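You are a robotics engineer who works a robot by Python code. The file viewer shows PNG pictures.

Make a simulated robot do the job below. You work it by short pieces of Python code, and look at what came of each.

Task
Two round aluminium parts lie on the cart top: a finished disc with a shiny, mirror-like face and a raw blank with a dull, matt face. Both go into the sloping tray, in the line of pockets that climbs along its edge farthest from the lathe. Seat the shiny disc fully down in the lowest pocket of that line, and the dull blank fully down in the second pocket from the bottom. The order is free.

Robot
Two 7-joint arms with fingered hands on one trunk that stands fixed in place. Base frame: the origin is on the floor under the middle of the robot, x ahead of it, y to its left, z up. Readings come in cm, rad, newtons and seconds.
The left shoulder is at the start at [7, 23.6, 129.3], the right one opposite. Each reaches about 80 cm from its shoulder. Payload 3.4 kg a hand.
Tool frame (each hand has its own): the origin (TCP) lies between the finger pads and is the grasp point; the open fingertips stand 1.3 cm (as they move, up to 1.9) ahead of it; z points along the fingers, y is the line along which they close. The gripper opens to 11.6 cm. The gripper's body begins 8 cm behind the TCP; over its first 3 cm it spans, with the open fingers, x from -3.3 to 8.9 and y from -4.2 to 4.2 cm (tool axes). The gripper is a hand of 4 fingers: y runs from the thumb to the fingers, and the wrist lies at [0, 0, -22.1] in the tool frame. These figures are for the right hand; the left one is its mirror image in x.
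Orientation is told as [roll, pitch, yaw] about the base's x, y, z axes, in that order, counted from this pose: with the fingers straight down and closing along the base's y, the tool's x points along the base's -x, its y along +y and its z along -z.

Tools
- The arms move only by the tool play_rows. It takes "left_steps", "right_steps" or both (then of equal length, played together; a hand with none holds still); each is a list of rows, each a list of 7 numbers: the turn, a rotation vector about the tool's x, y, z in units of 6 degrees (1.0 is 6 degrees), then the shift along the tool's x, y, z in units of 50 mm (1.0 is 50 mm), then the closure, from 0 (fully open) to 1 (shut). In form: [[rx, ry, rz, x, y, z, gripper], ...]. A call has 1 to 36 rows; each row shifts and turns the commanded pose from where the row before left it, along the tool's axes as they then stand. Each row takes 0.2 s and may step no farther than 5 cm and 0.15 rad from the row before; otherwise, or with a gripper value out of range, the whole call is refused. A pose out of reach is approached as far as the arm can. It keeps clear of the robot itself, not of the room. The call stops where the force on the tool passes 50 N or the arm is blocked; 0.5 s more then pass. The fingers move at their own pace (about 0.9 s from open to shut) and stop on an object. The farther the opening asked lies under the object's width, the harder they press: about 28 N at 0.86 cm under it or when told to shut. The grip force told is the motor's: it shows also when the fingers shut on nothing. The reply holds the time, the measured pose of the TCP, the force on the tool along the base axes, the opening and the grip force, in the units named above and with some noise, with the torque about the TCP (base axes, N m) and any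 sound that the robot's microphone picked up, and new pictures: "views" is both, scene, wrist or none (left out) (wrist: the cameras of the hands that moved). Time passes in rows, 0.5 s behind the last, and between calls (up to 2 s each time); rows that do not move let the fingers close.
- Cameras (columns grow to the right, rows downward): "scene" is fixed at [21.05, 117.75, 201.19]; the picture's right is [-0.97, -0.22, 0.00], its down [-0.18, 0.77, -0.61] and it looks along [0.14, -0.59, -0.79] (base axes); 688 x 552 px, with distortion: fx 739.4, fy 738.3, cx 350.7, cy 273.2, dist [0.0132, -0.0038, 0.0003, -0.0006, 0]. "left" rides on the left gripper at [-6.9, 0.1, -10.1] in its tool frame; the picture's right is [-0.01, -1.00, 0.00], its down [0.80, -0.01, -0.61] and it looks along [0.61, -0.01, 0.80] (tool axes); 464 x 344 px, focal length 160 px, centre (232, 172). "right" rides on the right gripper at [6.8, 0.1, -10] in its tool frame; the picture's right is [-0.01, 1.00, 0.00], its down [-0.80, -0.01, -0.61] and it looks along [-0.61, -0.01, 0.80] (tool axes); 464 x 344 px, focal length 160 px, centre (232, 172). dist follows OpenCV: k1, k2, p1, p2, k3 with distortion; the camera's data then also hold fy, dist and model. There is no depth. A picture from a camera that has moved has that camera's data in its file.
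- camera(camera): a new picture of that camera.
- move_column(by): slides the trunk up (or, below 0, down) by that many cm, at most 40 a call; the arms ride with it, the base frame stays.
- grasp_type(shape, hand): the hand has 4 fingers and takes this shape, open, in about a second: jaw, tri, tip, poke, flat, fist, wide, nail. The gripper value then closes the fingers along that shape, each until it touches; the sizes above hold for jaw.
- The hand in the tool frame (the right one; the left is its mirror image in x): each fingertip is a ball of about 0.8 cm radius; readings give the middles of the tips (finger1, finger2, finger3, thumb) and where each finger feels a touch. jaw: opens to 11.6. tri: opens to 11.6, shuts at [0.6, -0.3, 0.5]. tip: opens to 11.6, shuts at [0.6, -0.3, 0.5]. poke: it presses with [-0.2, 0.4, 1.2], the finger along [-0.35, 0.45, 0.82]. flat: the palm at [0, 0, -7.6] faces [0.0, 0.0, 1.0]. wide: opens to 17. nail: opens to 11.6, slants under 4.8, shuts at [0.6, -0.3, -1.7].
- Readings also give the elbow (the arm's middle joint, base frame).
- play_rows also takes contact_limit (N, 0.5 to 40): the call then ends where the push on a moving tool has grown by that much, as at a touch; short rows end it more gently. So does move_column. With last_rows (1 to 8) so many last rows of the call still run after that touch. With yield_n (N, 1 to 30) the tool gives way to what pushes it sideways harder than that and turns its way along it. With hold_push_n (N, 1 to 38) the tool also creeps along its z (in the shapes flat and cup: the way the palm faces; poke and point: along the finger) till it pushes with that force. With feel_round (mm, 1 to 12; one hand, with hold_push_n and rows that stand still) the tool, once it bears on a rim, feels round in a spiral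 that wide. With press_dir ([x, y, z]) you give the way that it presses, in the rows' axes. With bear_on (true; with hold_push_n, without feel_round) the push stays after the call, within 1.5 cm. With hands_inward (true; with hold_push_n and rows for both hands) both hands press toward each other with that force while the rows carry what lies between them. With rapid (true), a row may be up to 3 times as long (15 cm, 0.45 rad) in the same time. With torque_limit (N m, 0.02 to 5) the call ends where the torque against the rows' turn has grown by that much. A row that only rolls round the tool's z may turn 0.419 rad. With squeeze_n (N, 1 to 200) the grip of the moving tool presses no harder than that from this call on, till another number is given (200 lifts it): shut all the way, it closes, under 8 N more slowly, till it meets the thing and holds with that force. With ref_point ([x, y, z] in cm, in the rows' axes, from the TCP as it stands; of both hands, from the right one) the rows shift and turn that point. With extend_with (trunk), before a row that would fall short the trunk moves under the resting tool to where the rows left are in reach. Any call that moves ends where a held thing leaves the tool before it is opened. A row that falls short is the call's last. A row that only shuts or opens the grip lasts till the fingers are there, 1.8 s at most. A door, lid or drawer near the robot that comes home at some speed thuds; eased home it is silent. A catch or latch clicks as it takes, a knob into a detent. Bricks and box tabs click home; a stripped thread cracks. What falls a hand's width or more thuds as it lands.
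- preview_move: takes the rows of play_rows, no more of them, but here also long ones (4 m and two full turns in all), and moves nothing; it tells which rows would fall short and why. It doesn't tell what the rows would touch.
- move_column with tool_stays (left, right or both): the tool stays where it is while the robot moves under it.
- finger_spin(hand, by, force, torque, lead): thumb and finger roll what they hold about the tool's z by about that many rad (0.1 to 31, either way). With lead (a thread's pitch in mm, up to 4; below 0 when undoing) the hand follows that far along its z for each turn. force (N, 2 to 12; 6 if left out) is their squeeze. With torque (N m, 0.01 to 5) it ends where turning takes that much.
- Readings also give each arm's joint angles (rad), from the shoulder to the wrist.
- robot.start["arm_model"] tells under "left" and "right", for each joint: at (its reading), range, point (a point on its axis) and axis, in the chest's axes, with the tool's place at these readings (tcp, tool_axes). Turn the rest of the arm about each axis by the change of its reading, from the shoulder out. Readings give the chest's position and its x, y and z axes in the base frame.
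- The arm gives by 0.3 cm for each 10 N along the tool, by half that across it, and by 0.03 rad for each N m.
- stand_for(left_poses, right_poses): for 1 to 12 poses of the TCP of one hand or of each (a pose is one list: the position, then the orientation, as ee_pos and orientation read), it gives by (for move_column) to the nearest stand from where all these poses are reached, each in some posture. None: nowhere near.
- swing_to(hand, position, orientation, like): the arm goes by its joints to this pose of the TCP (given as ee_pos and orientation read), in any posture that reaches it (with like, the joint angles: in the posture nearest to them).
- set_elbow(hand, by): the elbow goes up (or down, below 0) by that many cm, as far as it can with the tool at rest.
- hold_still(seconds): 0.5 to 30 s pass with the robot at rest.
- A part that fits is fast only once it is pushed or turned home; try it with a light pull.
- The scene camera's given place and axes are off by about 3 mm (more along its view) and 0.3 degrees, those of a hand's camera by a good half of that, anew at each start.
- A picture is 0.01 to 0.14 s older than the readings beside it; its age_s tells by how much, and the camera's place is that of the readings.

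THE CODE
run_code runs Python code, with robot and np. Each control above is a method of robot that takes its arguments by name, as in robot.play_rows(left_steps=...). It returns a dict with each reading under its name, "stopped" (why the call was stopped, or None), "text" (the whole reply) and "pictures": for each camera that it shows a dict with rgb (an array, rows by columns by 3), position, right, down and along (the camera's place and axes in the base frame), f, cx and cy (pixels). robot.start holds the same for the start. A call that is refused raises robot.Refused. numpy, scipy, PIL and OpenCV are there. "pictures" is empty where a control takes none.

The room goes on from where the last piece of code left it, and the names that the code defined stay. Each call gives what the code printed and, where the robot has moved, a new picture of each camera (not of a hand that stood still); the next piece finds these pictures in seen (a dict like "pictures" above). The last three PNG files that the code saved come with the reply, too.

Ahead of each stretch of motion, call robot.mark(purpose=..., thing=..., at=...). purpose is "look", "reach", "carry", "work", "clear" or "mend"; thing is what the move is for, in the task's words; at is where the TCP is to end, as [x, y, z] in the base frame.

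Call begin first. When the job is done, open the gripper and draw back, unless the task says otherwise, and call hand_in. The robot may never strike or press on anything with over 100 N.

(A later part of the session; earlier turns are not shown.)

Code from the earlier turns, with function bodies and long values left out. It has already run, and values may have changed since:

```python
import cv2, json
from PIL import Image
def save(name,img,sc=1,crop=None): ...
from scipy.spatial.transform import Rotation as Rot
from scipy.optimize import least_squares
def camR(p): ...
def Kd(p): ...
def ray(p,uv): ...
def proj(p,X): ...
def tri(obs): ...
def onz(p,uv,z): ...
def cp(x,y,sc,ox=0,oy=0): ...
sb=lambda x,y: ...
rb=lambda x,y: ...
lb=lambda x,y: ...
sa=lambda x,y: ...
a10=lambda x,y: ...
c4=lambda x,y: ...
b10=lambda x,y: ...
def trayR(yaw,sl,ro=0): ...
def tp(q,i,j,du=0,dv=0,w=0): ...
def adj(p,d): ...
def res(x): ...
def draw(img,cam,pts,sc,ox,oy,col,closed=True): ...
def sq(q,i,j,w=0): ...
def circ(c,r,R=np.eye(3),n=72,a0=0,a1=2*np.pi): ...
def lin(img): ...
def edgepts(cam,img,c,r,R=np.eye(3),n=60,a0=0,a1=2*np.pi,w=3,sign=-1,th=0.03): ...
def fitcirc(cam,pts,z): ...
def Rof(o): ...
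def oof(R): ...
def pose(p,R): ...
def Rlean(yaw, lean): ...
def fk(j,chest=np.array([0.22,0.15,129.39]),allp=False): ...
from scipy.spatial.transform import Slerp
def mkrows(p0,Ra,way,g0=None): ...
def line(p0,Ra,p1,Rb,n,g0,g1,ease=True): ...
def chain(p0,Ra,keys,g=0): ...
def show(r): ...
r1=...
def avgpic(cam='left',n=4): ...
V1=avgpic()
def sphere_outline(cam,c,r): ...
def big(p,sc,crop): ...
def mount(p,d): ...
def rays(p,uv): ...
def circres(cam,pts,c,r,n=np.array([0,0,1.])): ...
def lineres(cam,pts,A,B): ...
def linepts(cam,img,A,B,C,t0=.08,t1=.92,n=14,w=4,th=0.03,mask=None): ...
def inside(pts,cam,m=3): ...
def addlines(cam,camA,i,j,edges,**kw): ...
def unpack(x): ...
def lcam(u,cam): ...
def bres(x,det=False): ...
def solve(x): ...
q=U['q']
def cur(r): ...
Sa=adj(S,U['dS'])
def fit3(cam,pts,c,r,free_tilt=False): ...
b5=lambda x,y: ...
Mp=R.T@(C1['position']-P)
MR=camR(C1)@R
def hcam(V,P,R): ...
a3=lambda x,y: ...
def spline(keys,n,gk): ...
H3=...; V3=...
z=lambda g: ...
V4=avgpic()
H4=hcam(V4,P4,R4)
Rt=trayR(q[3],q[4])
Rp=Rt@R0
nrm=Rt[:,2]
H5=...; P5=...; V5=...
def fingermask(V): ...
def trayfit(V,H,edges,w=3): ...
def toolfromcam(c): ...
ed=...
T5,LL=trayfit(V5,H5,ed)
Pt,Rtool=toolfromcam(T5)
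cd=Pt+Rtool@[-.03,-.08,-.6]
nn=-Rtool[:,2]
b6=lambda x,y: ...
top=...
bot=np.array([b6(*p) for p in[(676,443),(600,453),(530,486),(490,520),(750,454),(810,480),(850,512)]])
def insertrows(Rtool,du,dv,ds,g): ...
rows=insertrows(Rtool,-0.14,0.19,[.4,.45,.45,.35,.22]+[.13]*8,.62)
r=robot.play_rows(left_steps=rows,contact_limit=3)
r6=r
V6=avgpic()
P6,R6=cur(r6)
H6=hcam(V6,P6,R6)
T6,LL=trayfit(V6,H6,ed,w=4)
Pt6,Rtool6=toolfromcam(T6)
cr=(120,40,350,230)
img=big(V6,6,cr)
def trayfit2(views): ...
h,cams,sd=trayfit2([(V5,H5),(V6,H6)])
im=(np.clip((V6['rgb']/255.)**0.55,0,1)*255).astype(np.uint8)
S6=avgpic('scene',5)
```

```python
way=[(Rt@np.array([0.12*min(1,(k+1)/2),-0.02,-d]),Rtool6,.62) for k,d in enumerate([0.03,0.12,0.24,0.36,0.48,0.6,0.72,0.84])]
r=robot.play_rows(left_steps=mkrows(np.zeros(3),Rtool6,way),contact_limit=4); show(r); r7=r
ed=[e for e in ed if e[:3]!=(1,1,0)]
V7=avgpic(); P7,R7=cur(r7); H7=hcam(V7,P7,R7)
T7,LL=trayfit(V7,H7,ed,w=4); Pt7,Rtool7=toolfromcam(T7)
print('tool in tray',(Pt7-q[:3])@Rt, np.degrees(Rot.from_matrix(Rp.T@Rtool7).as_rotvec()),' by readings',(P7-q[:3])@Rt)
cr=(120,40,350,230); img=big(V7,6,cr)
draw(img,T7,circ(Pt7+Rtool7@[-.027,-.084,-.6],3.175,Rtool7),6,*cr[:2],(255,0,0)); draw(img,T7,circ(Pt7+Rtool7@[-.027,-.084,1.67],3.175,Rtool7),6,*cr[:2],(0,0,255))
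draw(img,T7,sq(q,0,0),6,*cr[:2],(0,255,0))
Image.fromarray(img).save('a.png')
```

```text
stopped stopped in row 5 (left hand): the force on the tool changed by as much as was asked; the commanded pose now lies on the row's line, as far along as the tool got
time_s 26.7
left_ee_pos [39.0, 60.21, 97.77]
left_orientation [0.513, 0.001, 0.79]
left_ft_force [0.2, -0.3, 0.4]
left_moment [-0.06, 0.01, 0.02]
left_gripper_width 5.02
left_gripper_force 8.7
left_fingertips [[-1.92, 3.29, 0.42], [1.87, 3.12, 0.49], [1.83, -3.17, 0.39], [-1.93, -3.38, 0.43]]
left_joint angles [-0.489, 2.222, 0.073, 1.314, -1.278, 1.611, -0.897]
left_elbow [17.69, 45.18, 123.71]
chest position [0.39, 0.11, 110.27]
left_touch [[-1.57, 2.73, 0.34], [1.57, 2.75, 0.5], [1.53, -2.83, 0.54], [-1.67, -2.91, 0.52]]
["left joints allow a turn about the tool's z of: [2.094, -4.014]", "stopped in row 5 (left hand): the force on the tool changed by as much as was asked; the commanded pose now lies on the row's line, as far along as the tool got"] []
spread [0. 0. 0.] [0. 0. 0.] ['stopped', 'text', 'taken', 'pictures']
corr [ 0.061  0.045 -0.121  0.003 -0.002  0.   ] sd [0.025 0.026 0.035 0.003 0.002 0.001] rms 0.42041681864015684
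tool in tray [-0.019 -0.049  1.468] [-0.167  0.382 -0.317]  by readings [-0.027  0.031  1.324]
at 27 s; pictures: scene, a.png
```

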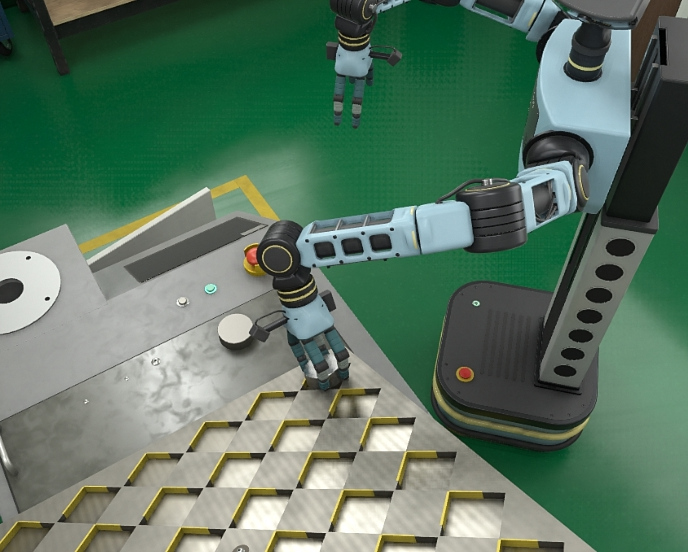

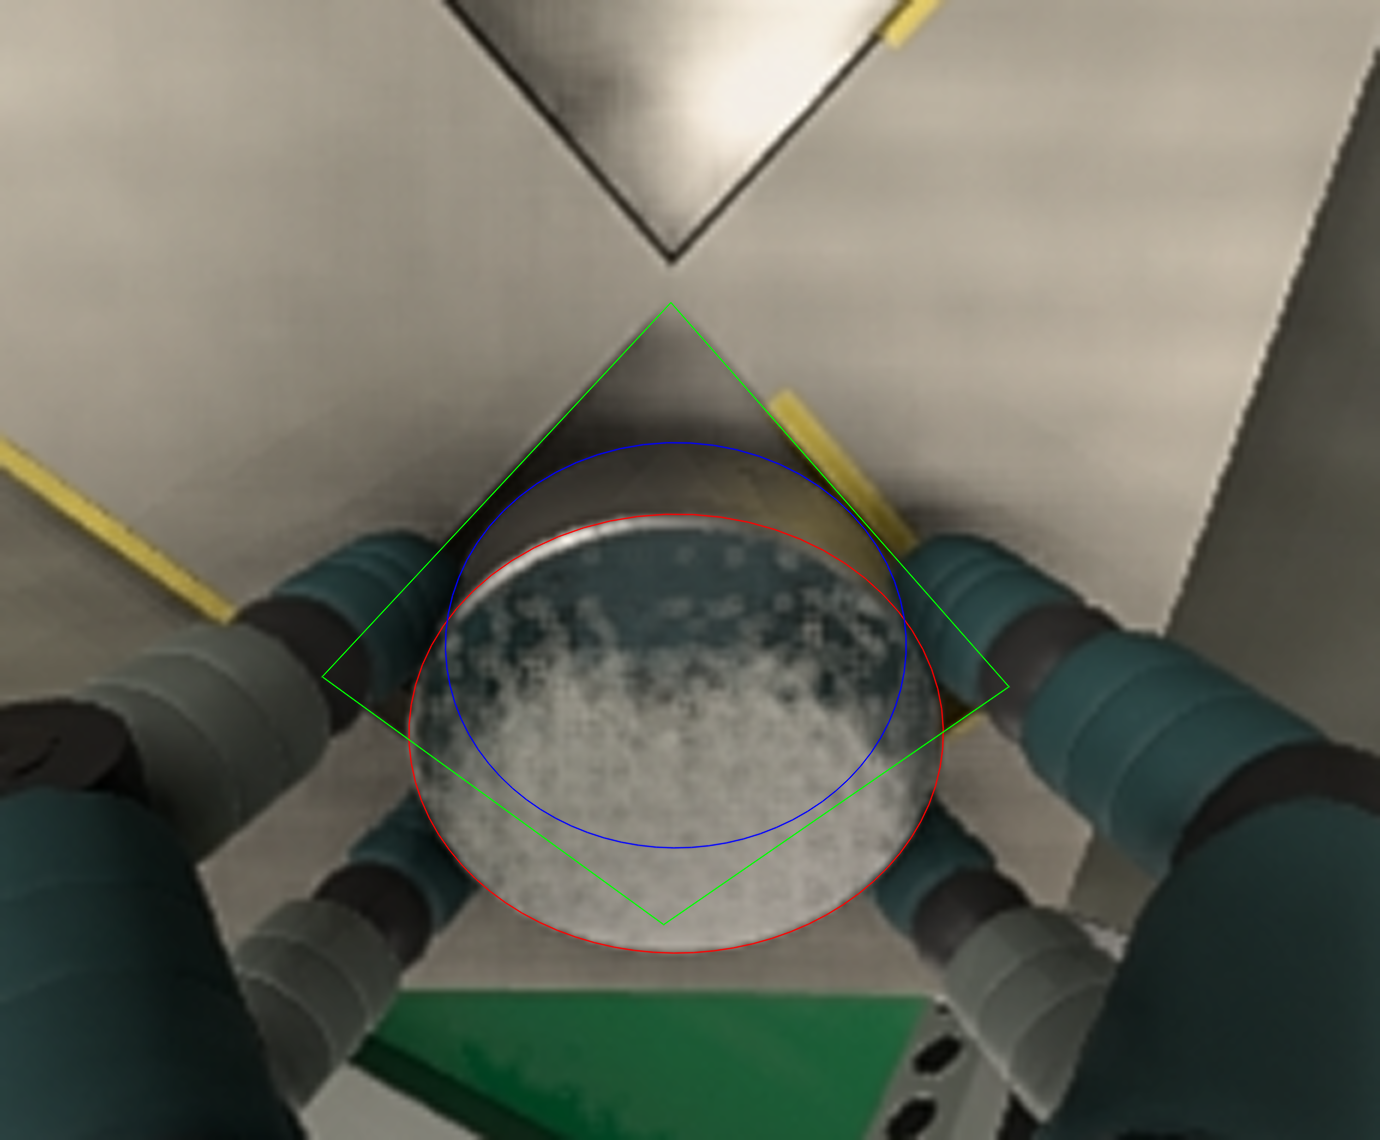

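```python
robot.mark(purpose='clear',thing='shiny disc',at=[float(a) for a in tp(q,0,0,w=6)])
r=robot.play_rows(left_steps=[z(.55),z(.49),z(.42),z(.42)]); show(r); r8=r; print(r.get('left_mean force'))
V8=avgpic(); P8,R8=cur(r8); H8=hcam(V8,P8,R8)
T8,LL=trayfit(V8,H8,ed,w=4); Pt8,Rtool8=toolfromcam(T8)
print('tool in tray',(Pt8-q[:3])@Rt)
cr=(120,40,350,230); img=big(V8,6,cr); Image.fromarray(img).save('b.png')
draw(img,T8,circ(tp(q,0,0,dv=-.26,w=1.07),3.175,Rt),6,*cr[:2],(255,0,0)); draw(img,T8,circ(tp(q,0,0,dv=-.26,w=-1.2),3.175,Rt),6,*cr[:2],(0,0,255))
draw(img,T8,sq(q,0,0),6,*cr[:2],(0,255,0))
Image.fromarray(img).save('a.png')
```

```text
stopped None
time_s 28.2
left_ee_pos [38.92, 60.23, 97.79]
left_orientation [0.513, -0.001, 0.789]
left_ft_force [0.0, -0.2, 0.2]
left_moment [-0.02, -0.01, -0.01]
left_gripper_width 6.65
left_gripper_force 0.1
left_fingertips [[-1.94, 4.08, 0.41], [1.93, 4.16, 0.47], [1.96, -4.38, 0.4], [-1.99, -4.17, 0.4]]
left_joint angles [-0.485, 2.22, 0.07, 1.316, -1.281, 1.611, -0.899]
left_elbow [17.28, 45.23, 123.74]
chest position [0.39, 0.12, 110.27]
["left joints allow a turn about the tool's z of: [2.094, -4.014]"] []
[0.4, -0.44, 0.18]
spread [0. 0. 0.] [0. 0. 0.] ['stopped', 'text', 'taken', 'pictures']
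corr [ 0.065 -0.019 -0.122  0.004 -0.002 -0.   ] sd [0.026 0.027 0.035 0.003 0.002 0.001] rms 0.413012345360475
tool in tray [-0.015  0.018  1.417]
at 28 s; pictures: scene, left, b.png, a.png
```

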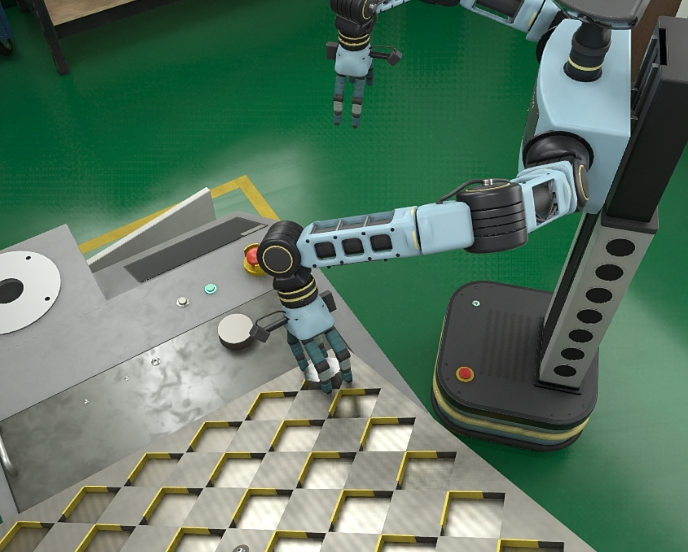

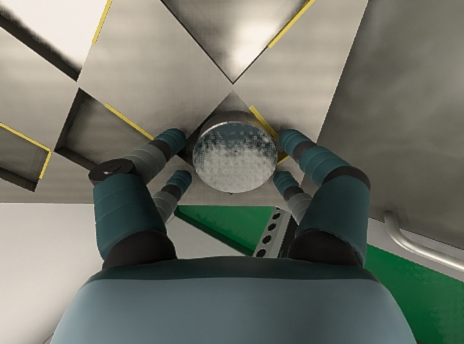

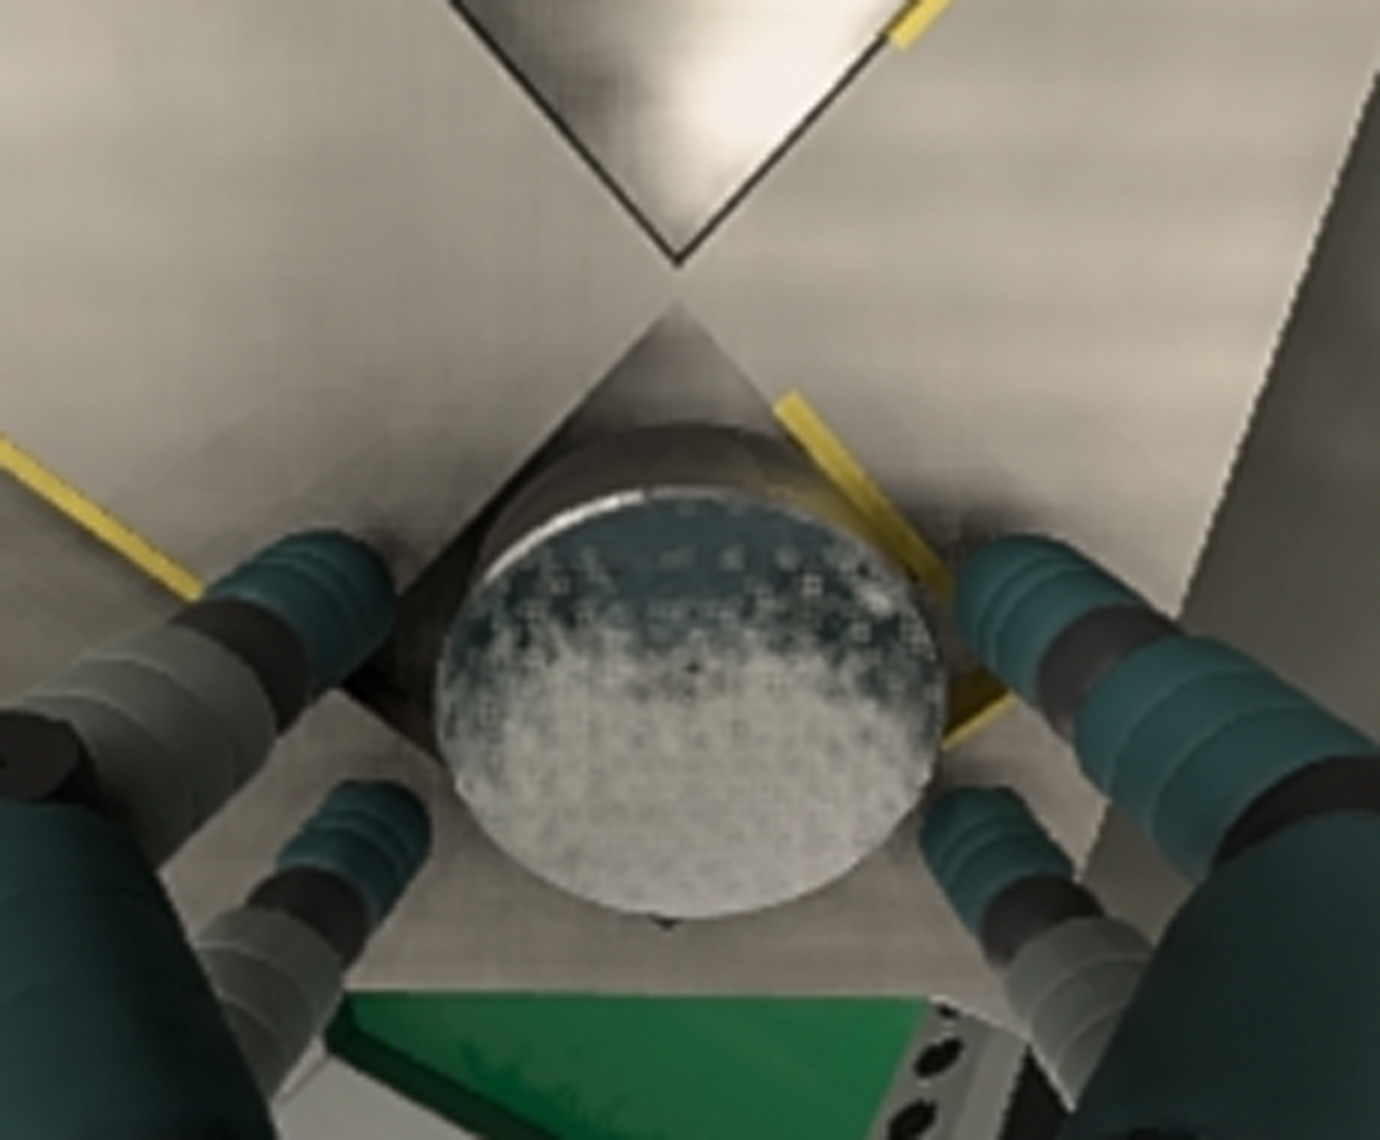

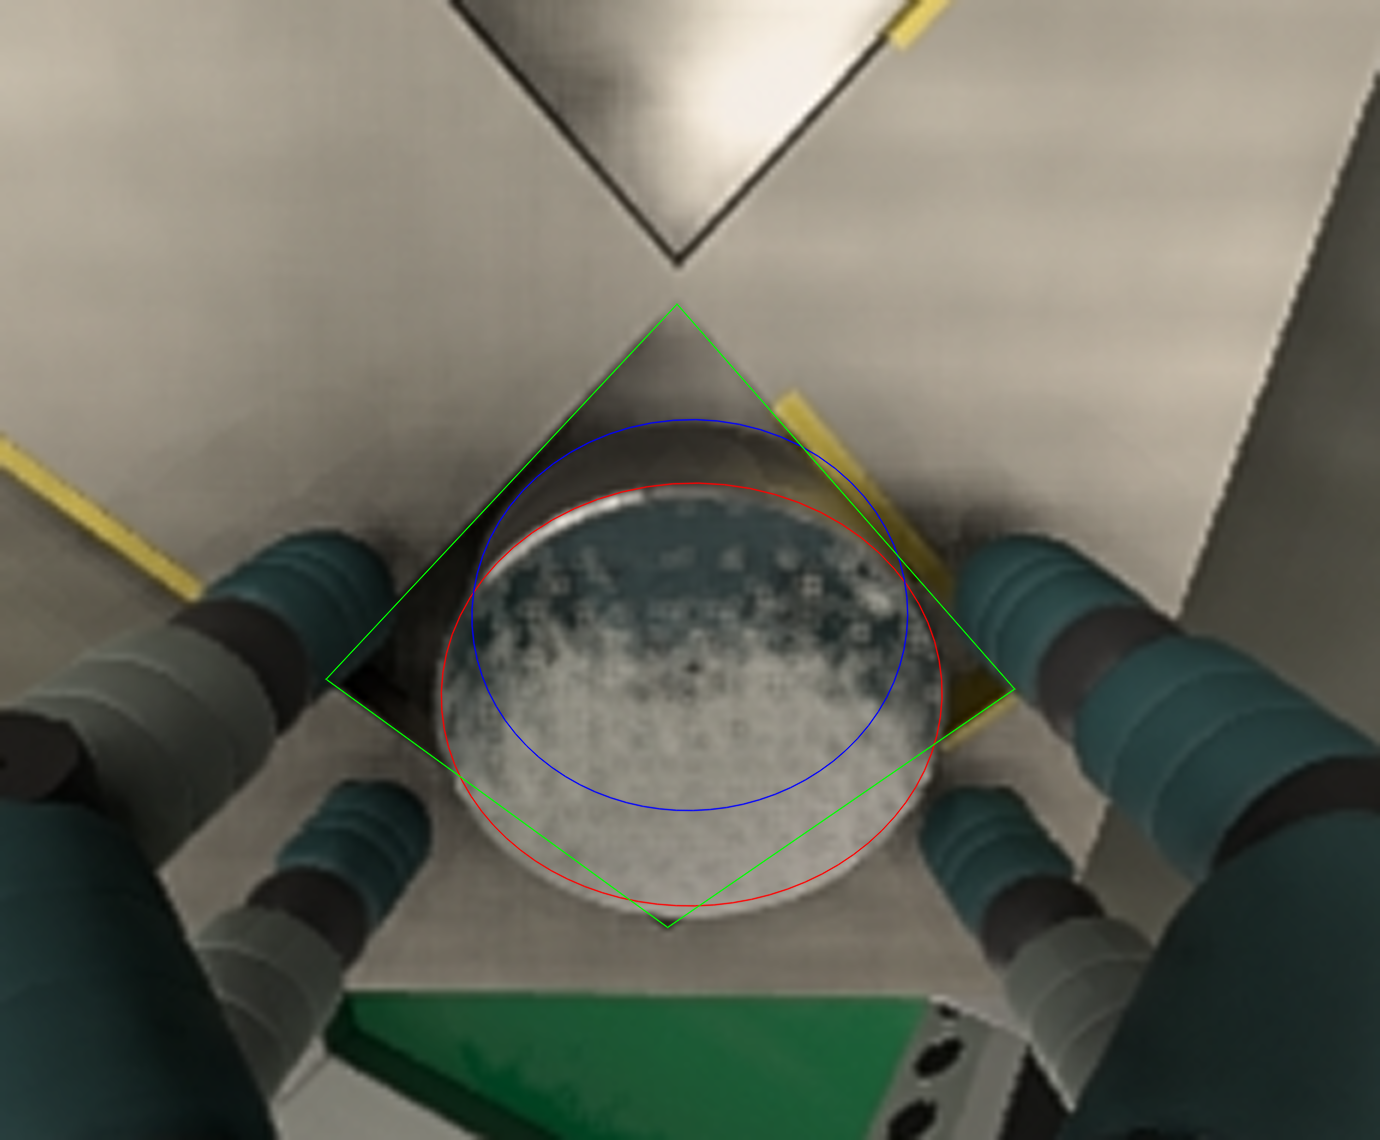

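```python
top=np.array([b6(*p) for p in[(690,486),(590,501),(500,556),(790,503),(880,559),(947,700),(932,775),(870,853),(780,903),(690,917),(590,899),(500,843),(455,780),(435,700)]])
bot=np.array([b6(*p) for p in[(690,423),(620,430),(560,455),(510,503),(760,432)]])
def fitdisc(cam,top,bot,c0,rad,H=None):
    def f(x):
        n=Rt@[x[3],x[4],1]; n/=np.linalg.norm(n)
        return np.r_[circres(cam,top,x[:3],rad,n),circres(cam,bot,x[:3]-n*x[5],rad,n),(x[5]-H)/.02 if H else 0]
    o=least_squares(f,np.r_[c0,0,0,2.2]); return (o.x[:3]-q[:3])@Rt,np.degrees(o.x[3:5]),o.x[5],o.fun.std()
for rad in (3.15,3.175,3.2): print(rad,fitdisc(T8,top,bot,tp(q,0,0,w=1.1),rad))
im=dict(V8); im['rgb']=(np.clip((V8['rgb']/255.)**0.5,0,1)*255).astype(np.uint8)
cr=(0,70,150,195); img=big(im,9,cr); Image.fromarray(img).save('b.png')
for ij in[(0,1),(0,2)]:
    draw(img,T8,sq(q,*ij),9,*cr[:2],(0,255,0)); draw(img,T8,sq(q,*ij,-1.0),9,*cr[:2],(255,0,0)); draw(img,T8,sq(q,*ij,-1.2),9,*cr[:2],(0,0,255))
Image.fromarray(img).save('a.png')
```

```text
3.15 (array([ 0.121, -0.225,  1.431]), array([0.013, 1.226]), np.float64(2.239085780561981), np.float64(0.221229001947688))
3.175 (array([ 0.068, -0.227,  1.352]), array([0.013, 1.226]), np.float64(2.256856344404397), np.float64(0.22122900196384207))
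3.2 (array([ 0.014, -0.229,  1.273]), array([0.013, 1.226]), np.float64(2.2746269169564592), np.float64(0.22122900205980506))
at 28 s; pictures: b.png, a.png
```

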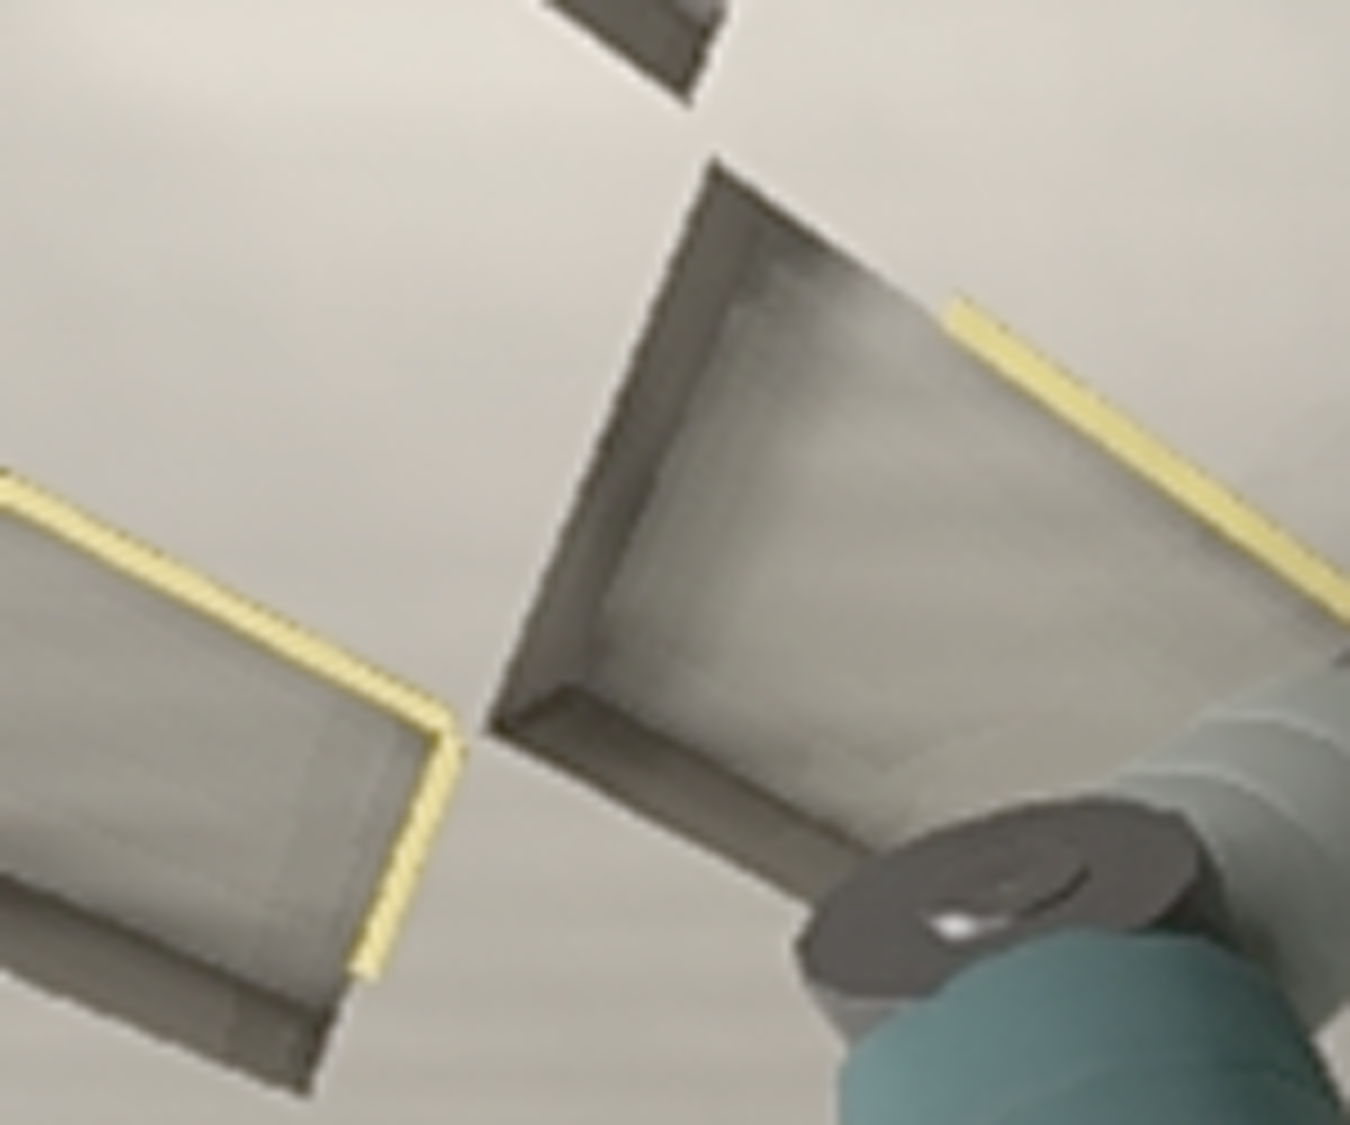

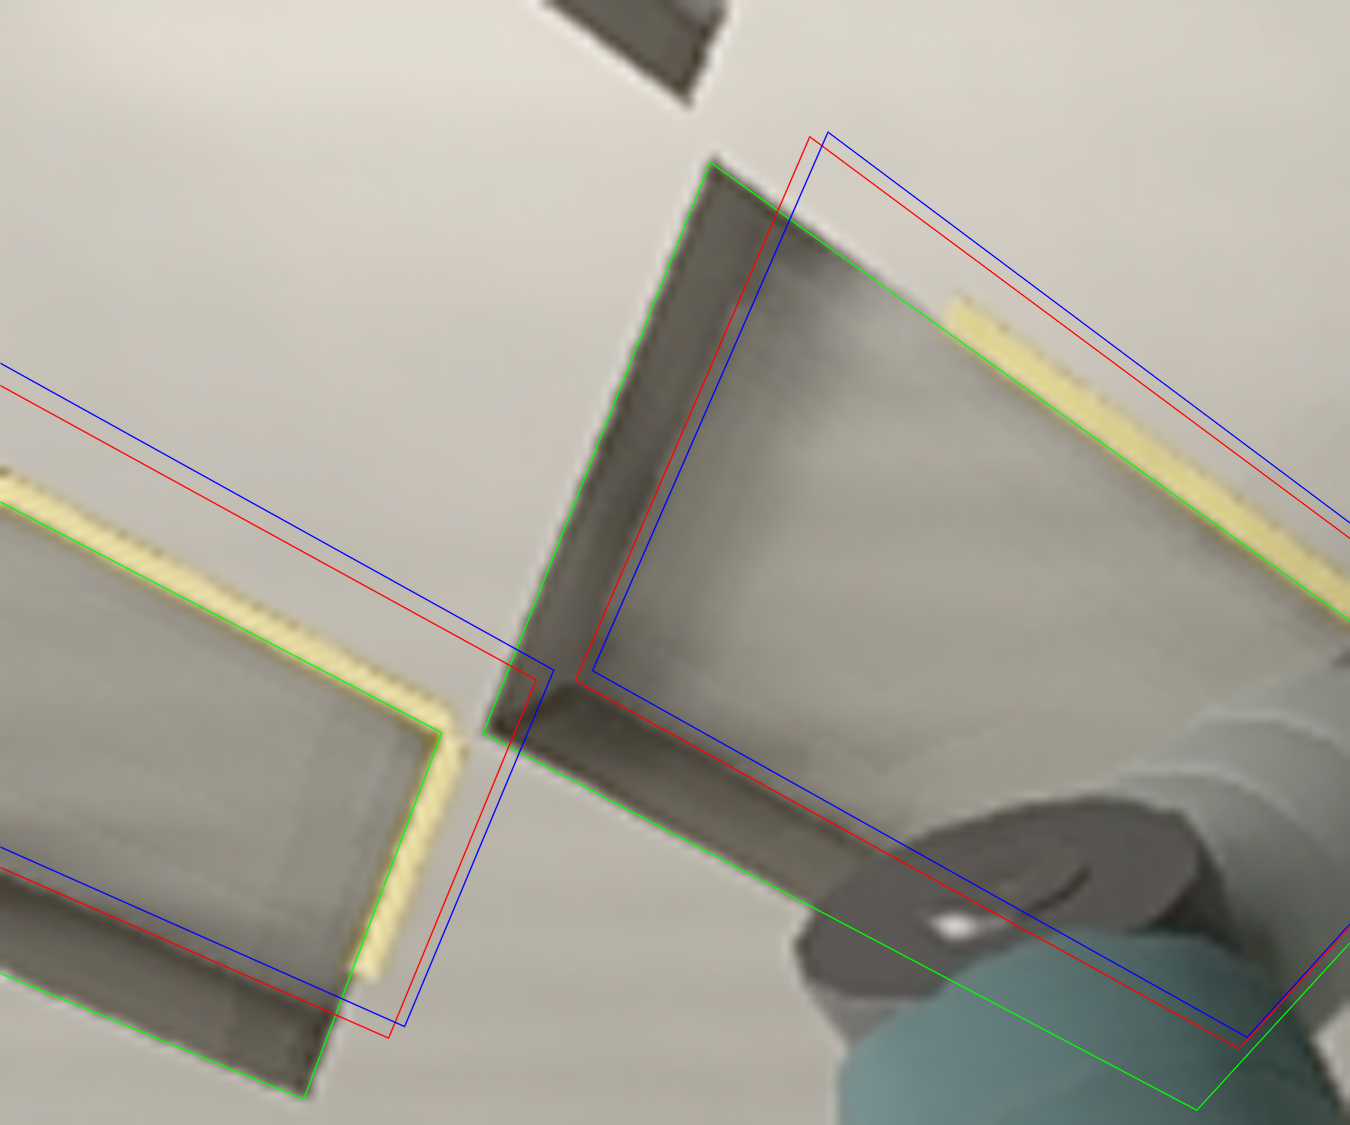

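```python
im=dict(V8); im['rgb']=(np.clip((V8['rgb']/255.)**0.6,0,1)*255).astype(np.uint8)
cr=(185,102,287,200); img=big(im,13,cr); Image.fromarray(img).save('b.png')
cS=tp(q,0,0,du=0.014,dv=-.229,w=1.273)
draw(img,T8,circ(cS,3.2,Rt),13,*cr[:2],(255,0,0)); draw(img,T8,circ(cS-nrm*2.27,3.2,Rt),13,*cr[:2],(0,0,255))
Image.fromarray(img).save('a.png')
S8=avgpic('scene',5); cr=(295,345,365,405); img=big(S8,18,cr)
draw(img,Sa,circ(cS,3.2,Rt),18,*cr[:2],(255,0,0)); draw(img,Sa,sq(q,0,0),18,*cr[:2],(0,255,0)); Image.fromarray(img).save('c.png')
```

```text
spread [0. 0. 0.] [0. 0. 0.] ['stopped', 'text', 'taken', 'pictures']
at 28 s; pictures: b.png, a.png, c.png
```

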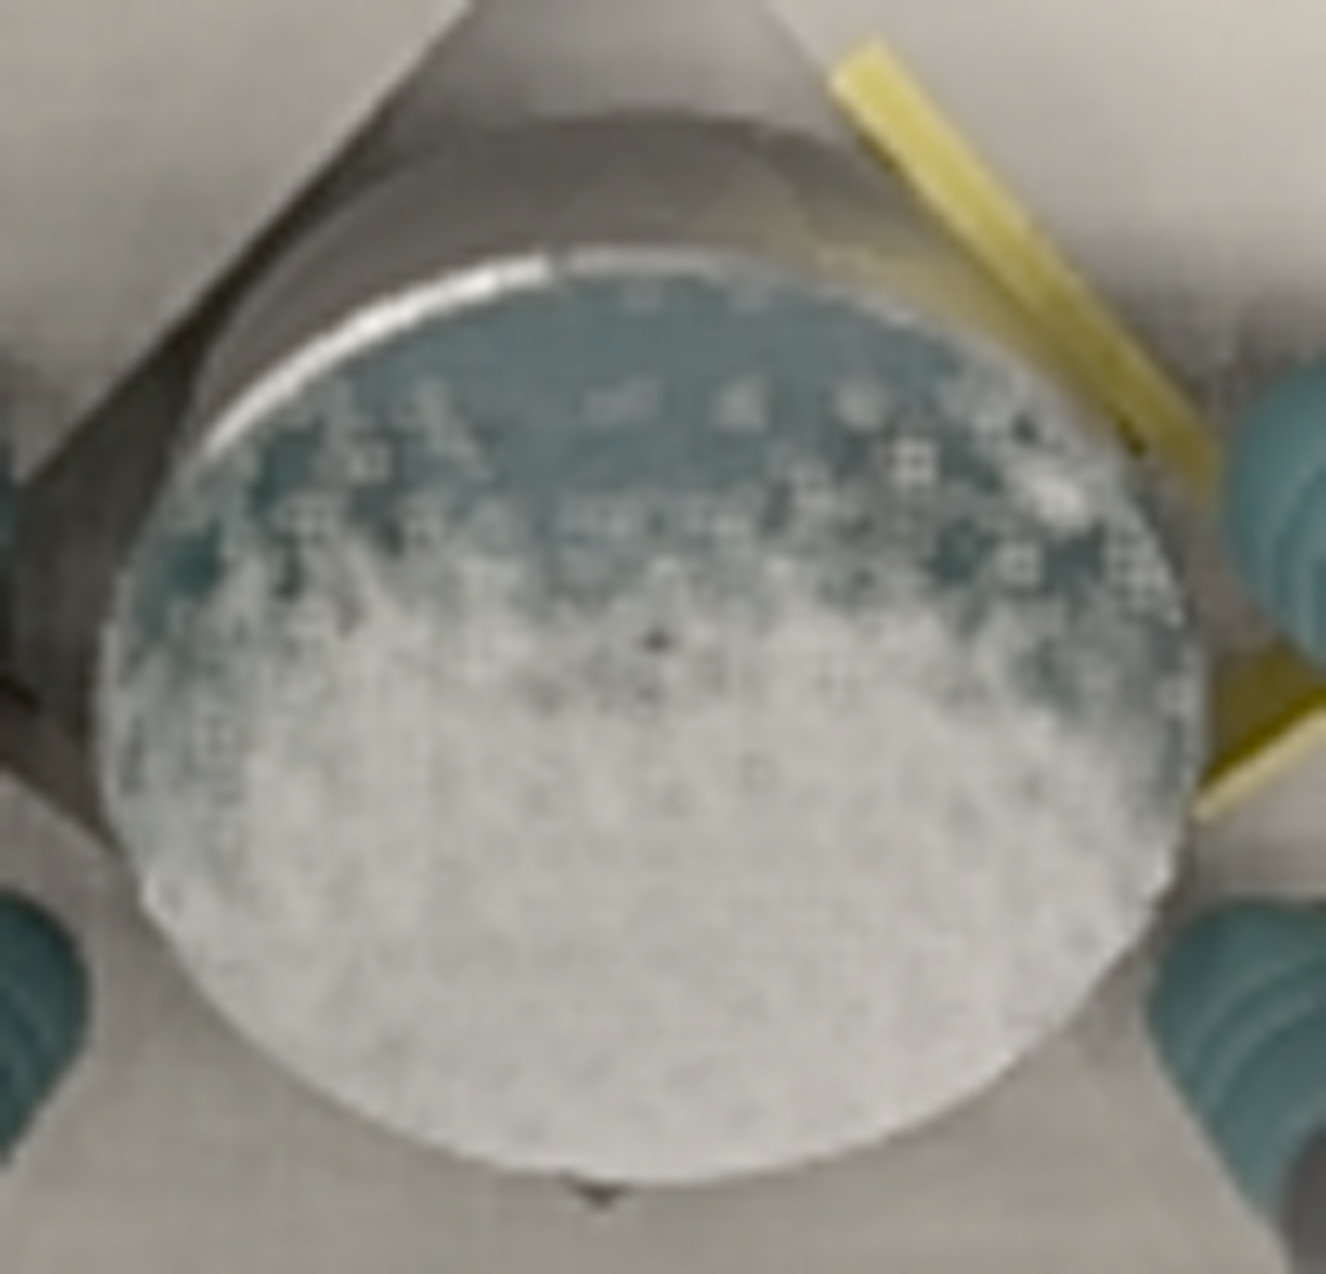

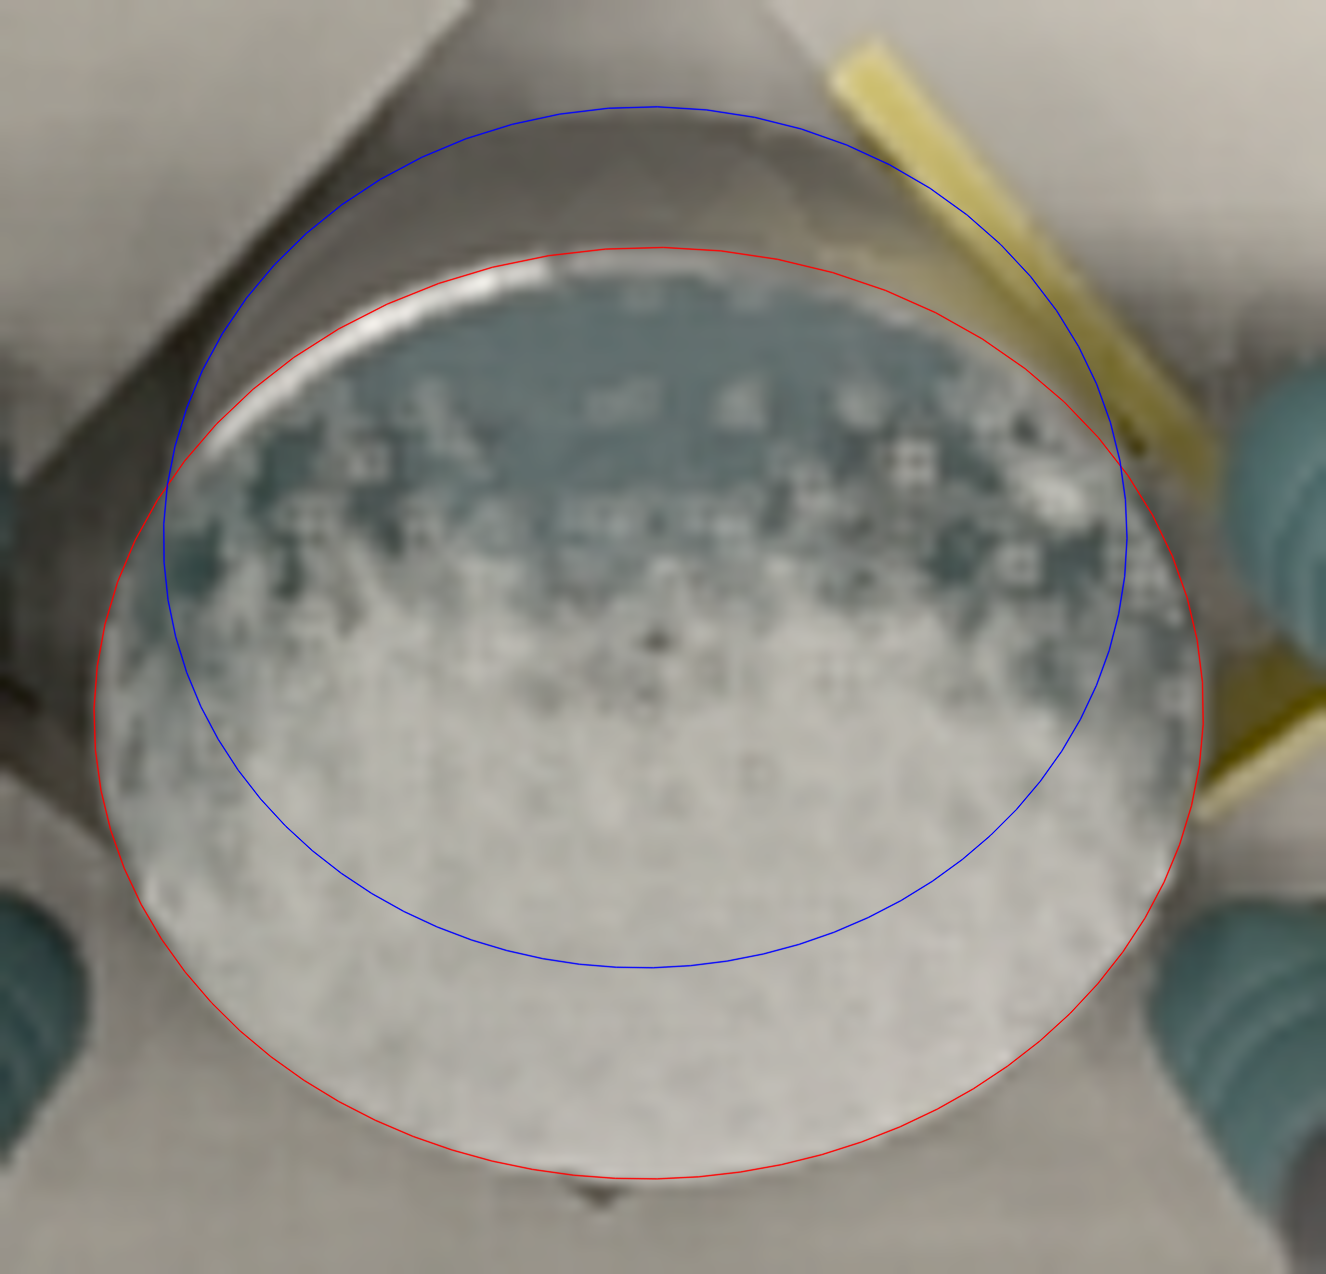

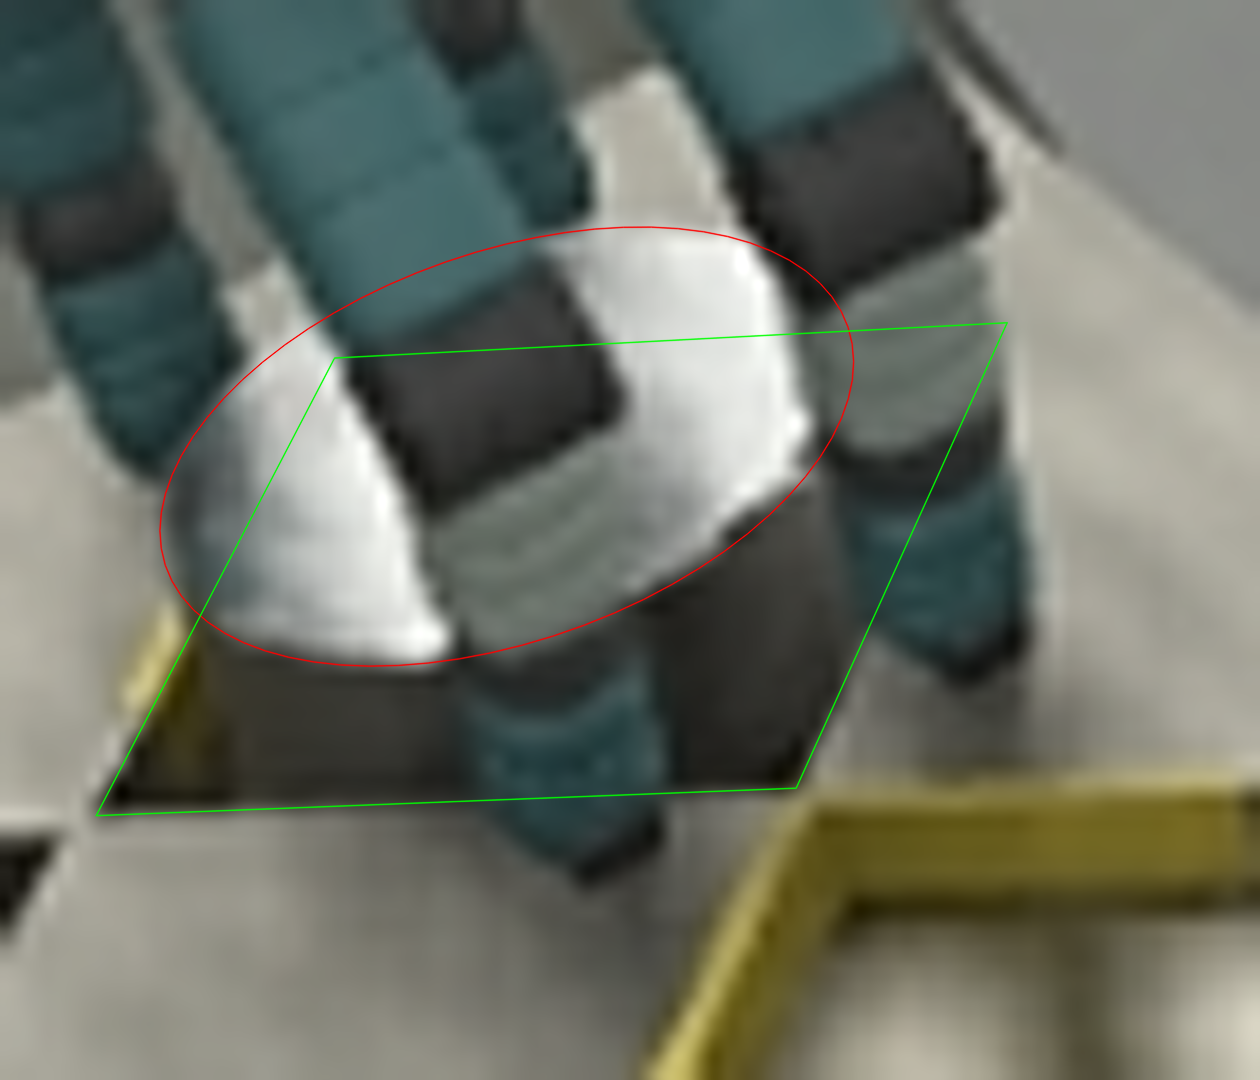

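```python
for nm,V,H in(('V3',V3,H3),('V4',V4,H4),('V1',V1,hcam(V1,*cur(r1)))):
    p=inside(edgepts(H,V['rgb'],np.array([57.7,51.4,90.6]),3.12,w=4,n=120,th=.03),V)
    print(nm,len(p),[fit3(H,p,np.array([57.7,51.4,90.6]),rad) for rad in(3.1,3.14)])
pc,Rc=P8,R8
G2=np.array([57.68,51.42,90.17])
def todull(ln):
    Rd=Rlean(np.radians(45),np.radians(ln)); Rh=Rlean(np.radians(45),np.radians(ln+2.5))
    sl=Slerp([0,1],Rot.from_matrix([Rc,Rh]))
    keys=[(0,pc,Rc),(1,pc+nrm*0.7,Rc),(3.5,pc+nrm*4+[0.3,0,0],sl(.03).as_matrix()),(8,np.array([49,54.5,100.8]),sl(.55).as_matrix()),(12,G2+[-0.5,-0.2,5.8],Rh),(16,G2+[0,0,0.5],Rd),(17,G2,Rd)]
    return spline(keys,17,[(0,.42),(3,.42),(7,.28),(17,.28)]),Rd
for ln in (0,1,2,3,4):
    way,Rd=todull(ln); print(ln,robot.preview_move(left_steps=mkrows(pc,Rc,way))['text'].split('\n')[0][:150])
```

```text
V3 72 [(array([57.689, 51.333, 90.627]), np.float64(0.3238941248289015)), (array([57.703, 51.337, 90.506]), np.float64(0.32389412406332685))]
V4 72 [(array([57.676, 51.334, 90.637]), np.float64(0.3181764004231411)), (array([57.69 , 51.337, 90.516]), np.float64(0.3181764045122064))]
V1 62 [(array([57.553, 51.464, 90.738]), np.float64(0.4530844531760036)), (array([57.627, 51.451, 90.518]), np.float64(0.4530844509957052))]
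0 left hand would fall short: row 15 (row 15: joint 1, 2 at its end (1 is at the shoulder); short by 0.8 cm and 0.017 rad; another posture of the arm re
1 left hand would fall short: row 16 (row 16: joint 1, 2 at its end (1 is at the shoulder); short by 0.9 cm and 0.017 rad; another posture of the arm re
2 every row is in reach
3 every row is in reach
4 every row is in reach
at 28 s; pictures: scene
```

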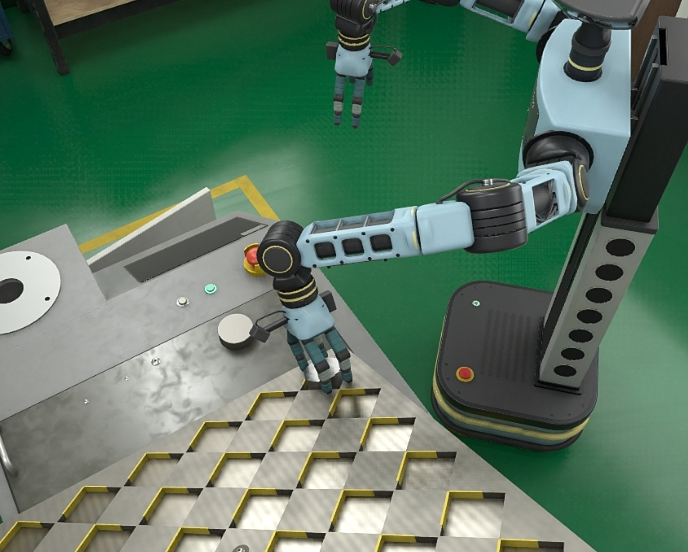

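```python
G2=np.array([57.72,51.41,90.12])
way,Rd=todull(3.5); rows=mkrows(pc,Rc,way)
for p,R,g in way[:9]:
    tips=np.array([p+R@[a,b,1.3] for a in(-1.9,1.9) for b in(-5,5)]); l=(tips-q[:3])@Rt; m=l[:,1]>-7.5; print(p.round(1),l[m,2].min().round(2) if m.any() else None)
robot.mark(purpose='reach',thing='dull blank',at=[float(a) for a in G2])
r=robot.play_rows(left_steps=rows); show(r); r9=r
V9=avgpic(); P9,R9=cur(r9); H9=hcam(V9,P9,R9)
p=edgepts(H9,V9['rgb'],np.array([57.68,51.36,90.6]),3.1,w=4,n=90,th=.03); c9,sd=fit3(H9,p,np.array([57.7,51.4,90.6]),3.1); print(c9,sd,'in tool',(c9-P9)@R9)
cr=(120,80,350,260); img=big(V9,6,cr)
draw(img,H9,circ(c9,3.1),6,*cr[:2],(255,0,0)); draw(img,H9,circ(c9-[0,0,2.35],3.2),6,*cr[:2],(0,0,255))
for t in r9['left_fingertips']: draw(img,H9,sphere_outline(H9,P9+R9@t,.8),6,*cr[:2],(255,255,0))
Image.fromarray(img).save('a.png')
S9=avgpic('scene',5); cr=(295,345,365,405); img=big(S9,18,cr)
draw(img,Sa,circ(cS,3.2,Rt),18,*cr[:2],(255,0,0)); draw(img,Sa,sq(q,0,0),18,*cr[:2],(0,255,0)); Image.fromarray(img).save('c.png')
```

```text
[39.2 60.  98.4] 0.68
[39.6 59.6 99.7] 2.1
[ 40.2  59.1 101. ] 3.64
[ 41.1  58.5 101.3] 4.29
[ 42.7  57.6 101.2] 4.84
[ 44.7  56.6 101.1] 5.46
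[ 46.9  55.5 101. ] 6.09
[ 49.   54.5 100.8] 6.66
[ 51.3  53.5 100.2] 6.94
stopped None
time_s 32.1
left_ee_pos [57.77, 51.43, 90.16]
left_orientation [0.002, -0.058, 0.785]
left_ft_force [-0.3, -0.1, 0.1]
left_moment [0.02, -0.02, 0.01]
left_gripper_width 8.12
left_gripper_force 0.1
left_fingertips [[-1.94, 5.06, 0.47], [1.88, 4.87, 0.5], [1.84, -4.86, 0.39], [-1.93, -4.97, 0.45]]
left_joint angles [-1.154, 2.449, 0.459, 0.691, -0.738, 1.306, -1.065]
left_elbow [28.17, 40.38, 116.42]
chest position [0.32, 0.23, 110.32]
["left joints allow a turn about the tool's z of: [1.92, -4.014]"] []
spread [0. 0. 0.] [0. 0. 0.] ['stopped', 'text', 'taken', 'pictures']
[57.796 51.543 90.708] 0.4983700800290966 in tool [-0.13   0.062 -0.541]
spread [0. 0. 0.] [0. 0. 0.] ['stopped', 'text', 'taken', 'pictures']
at 32 s; pictures: scene, left, a.png, c.png
```

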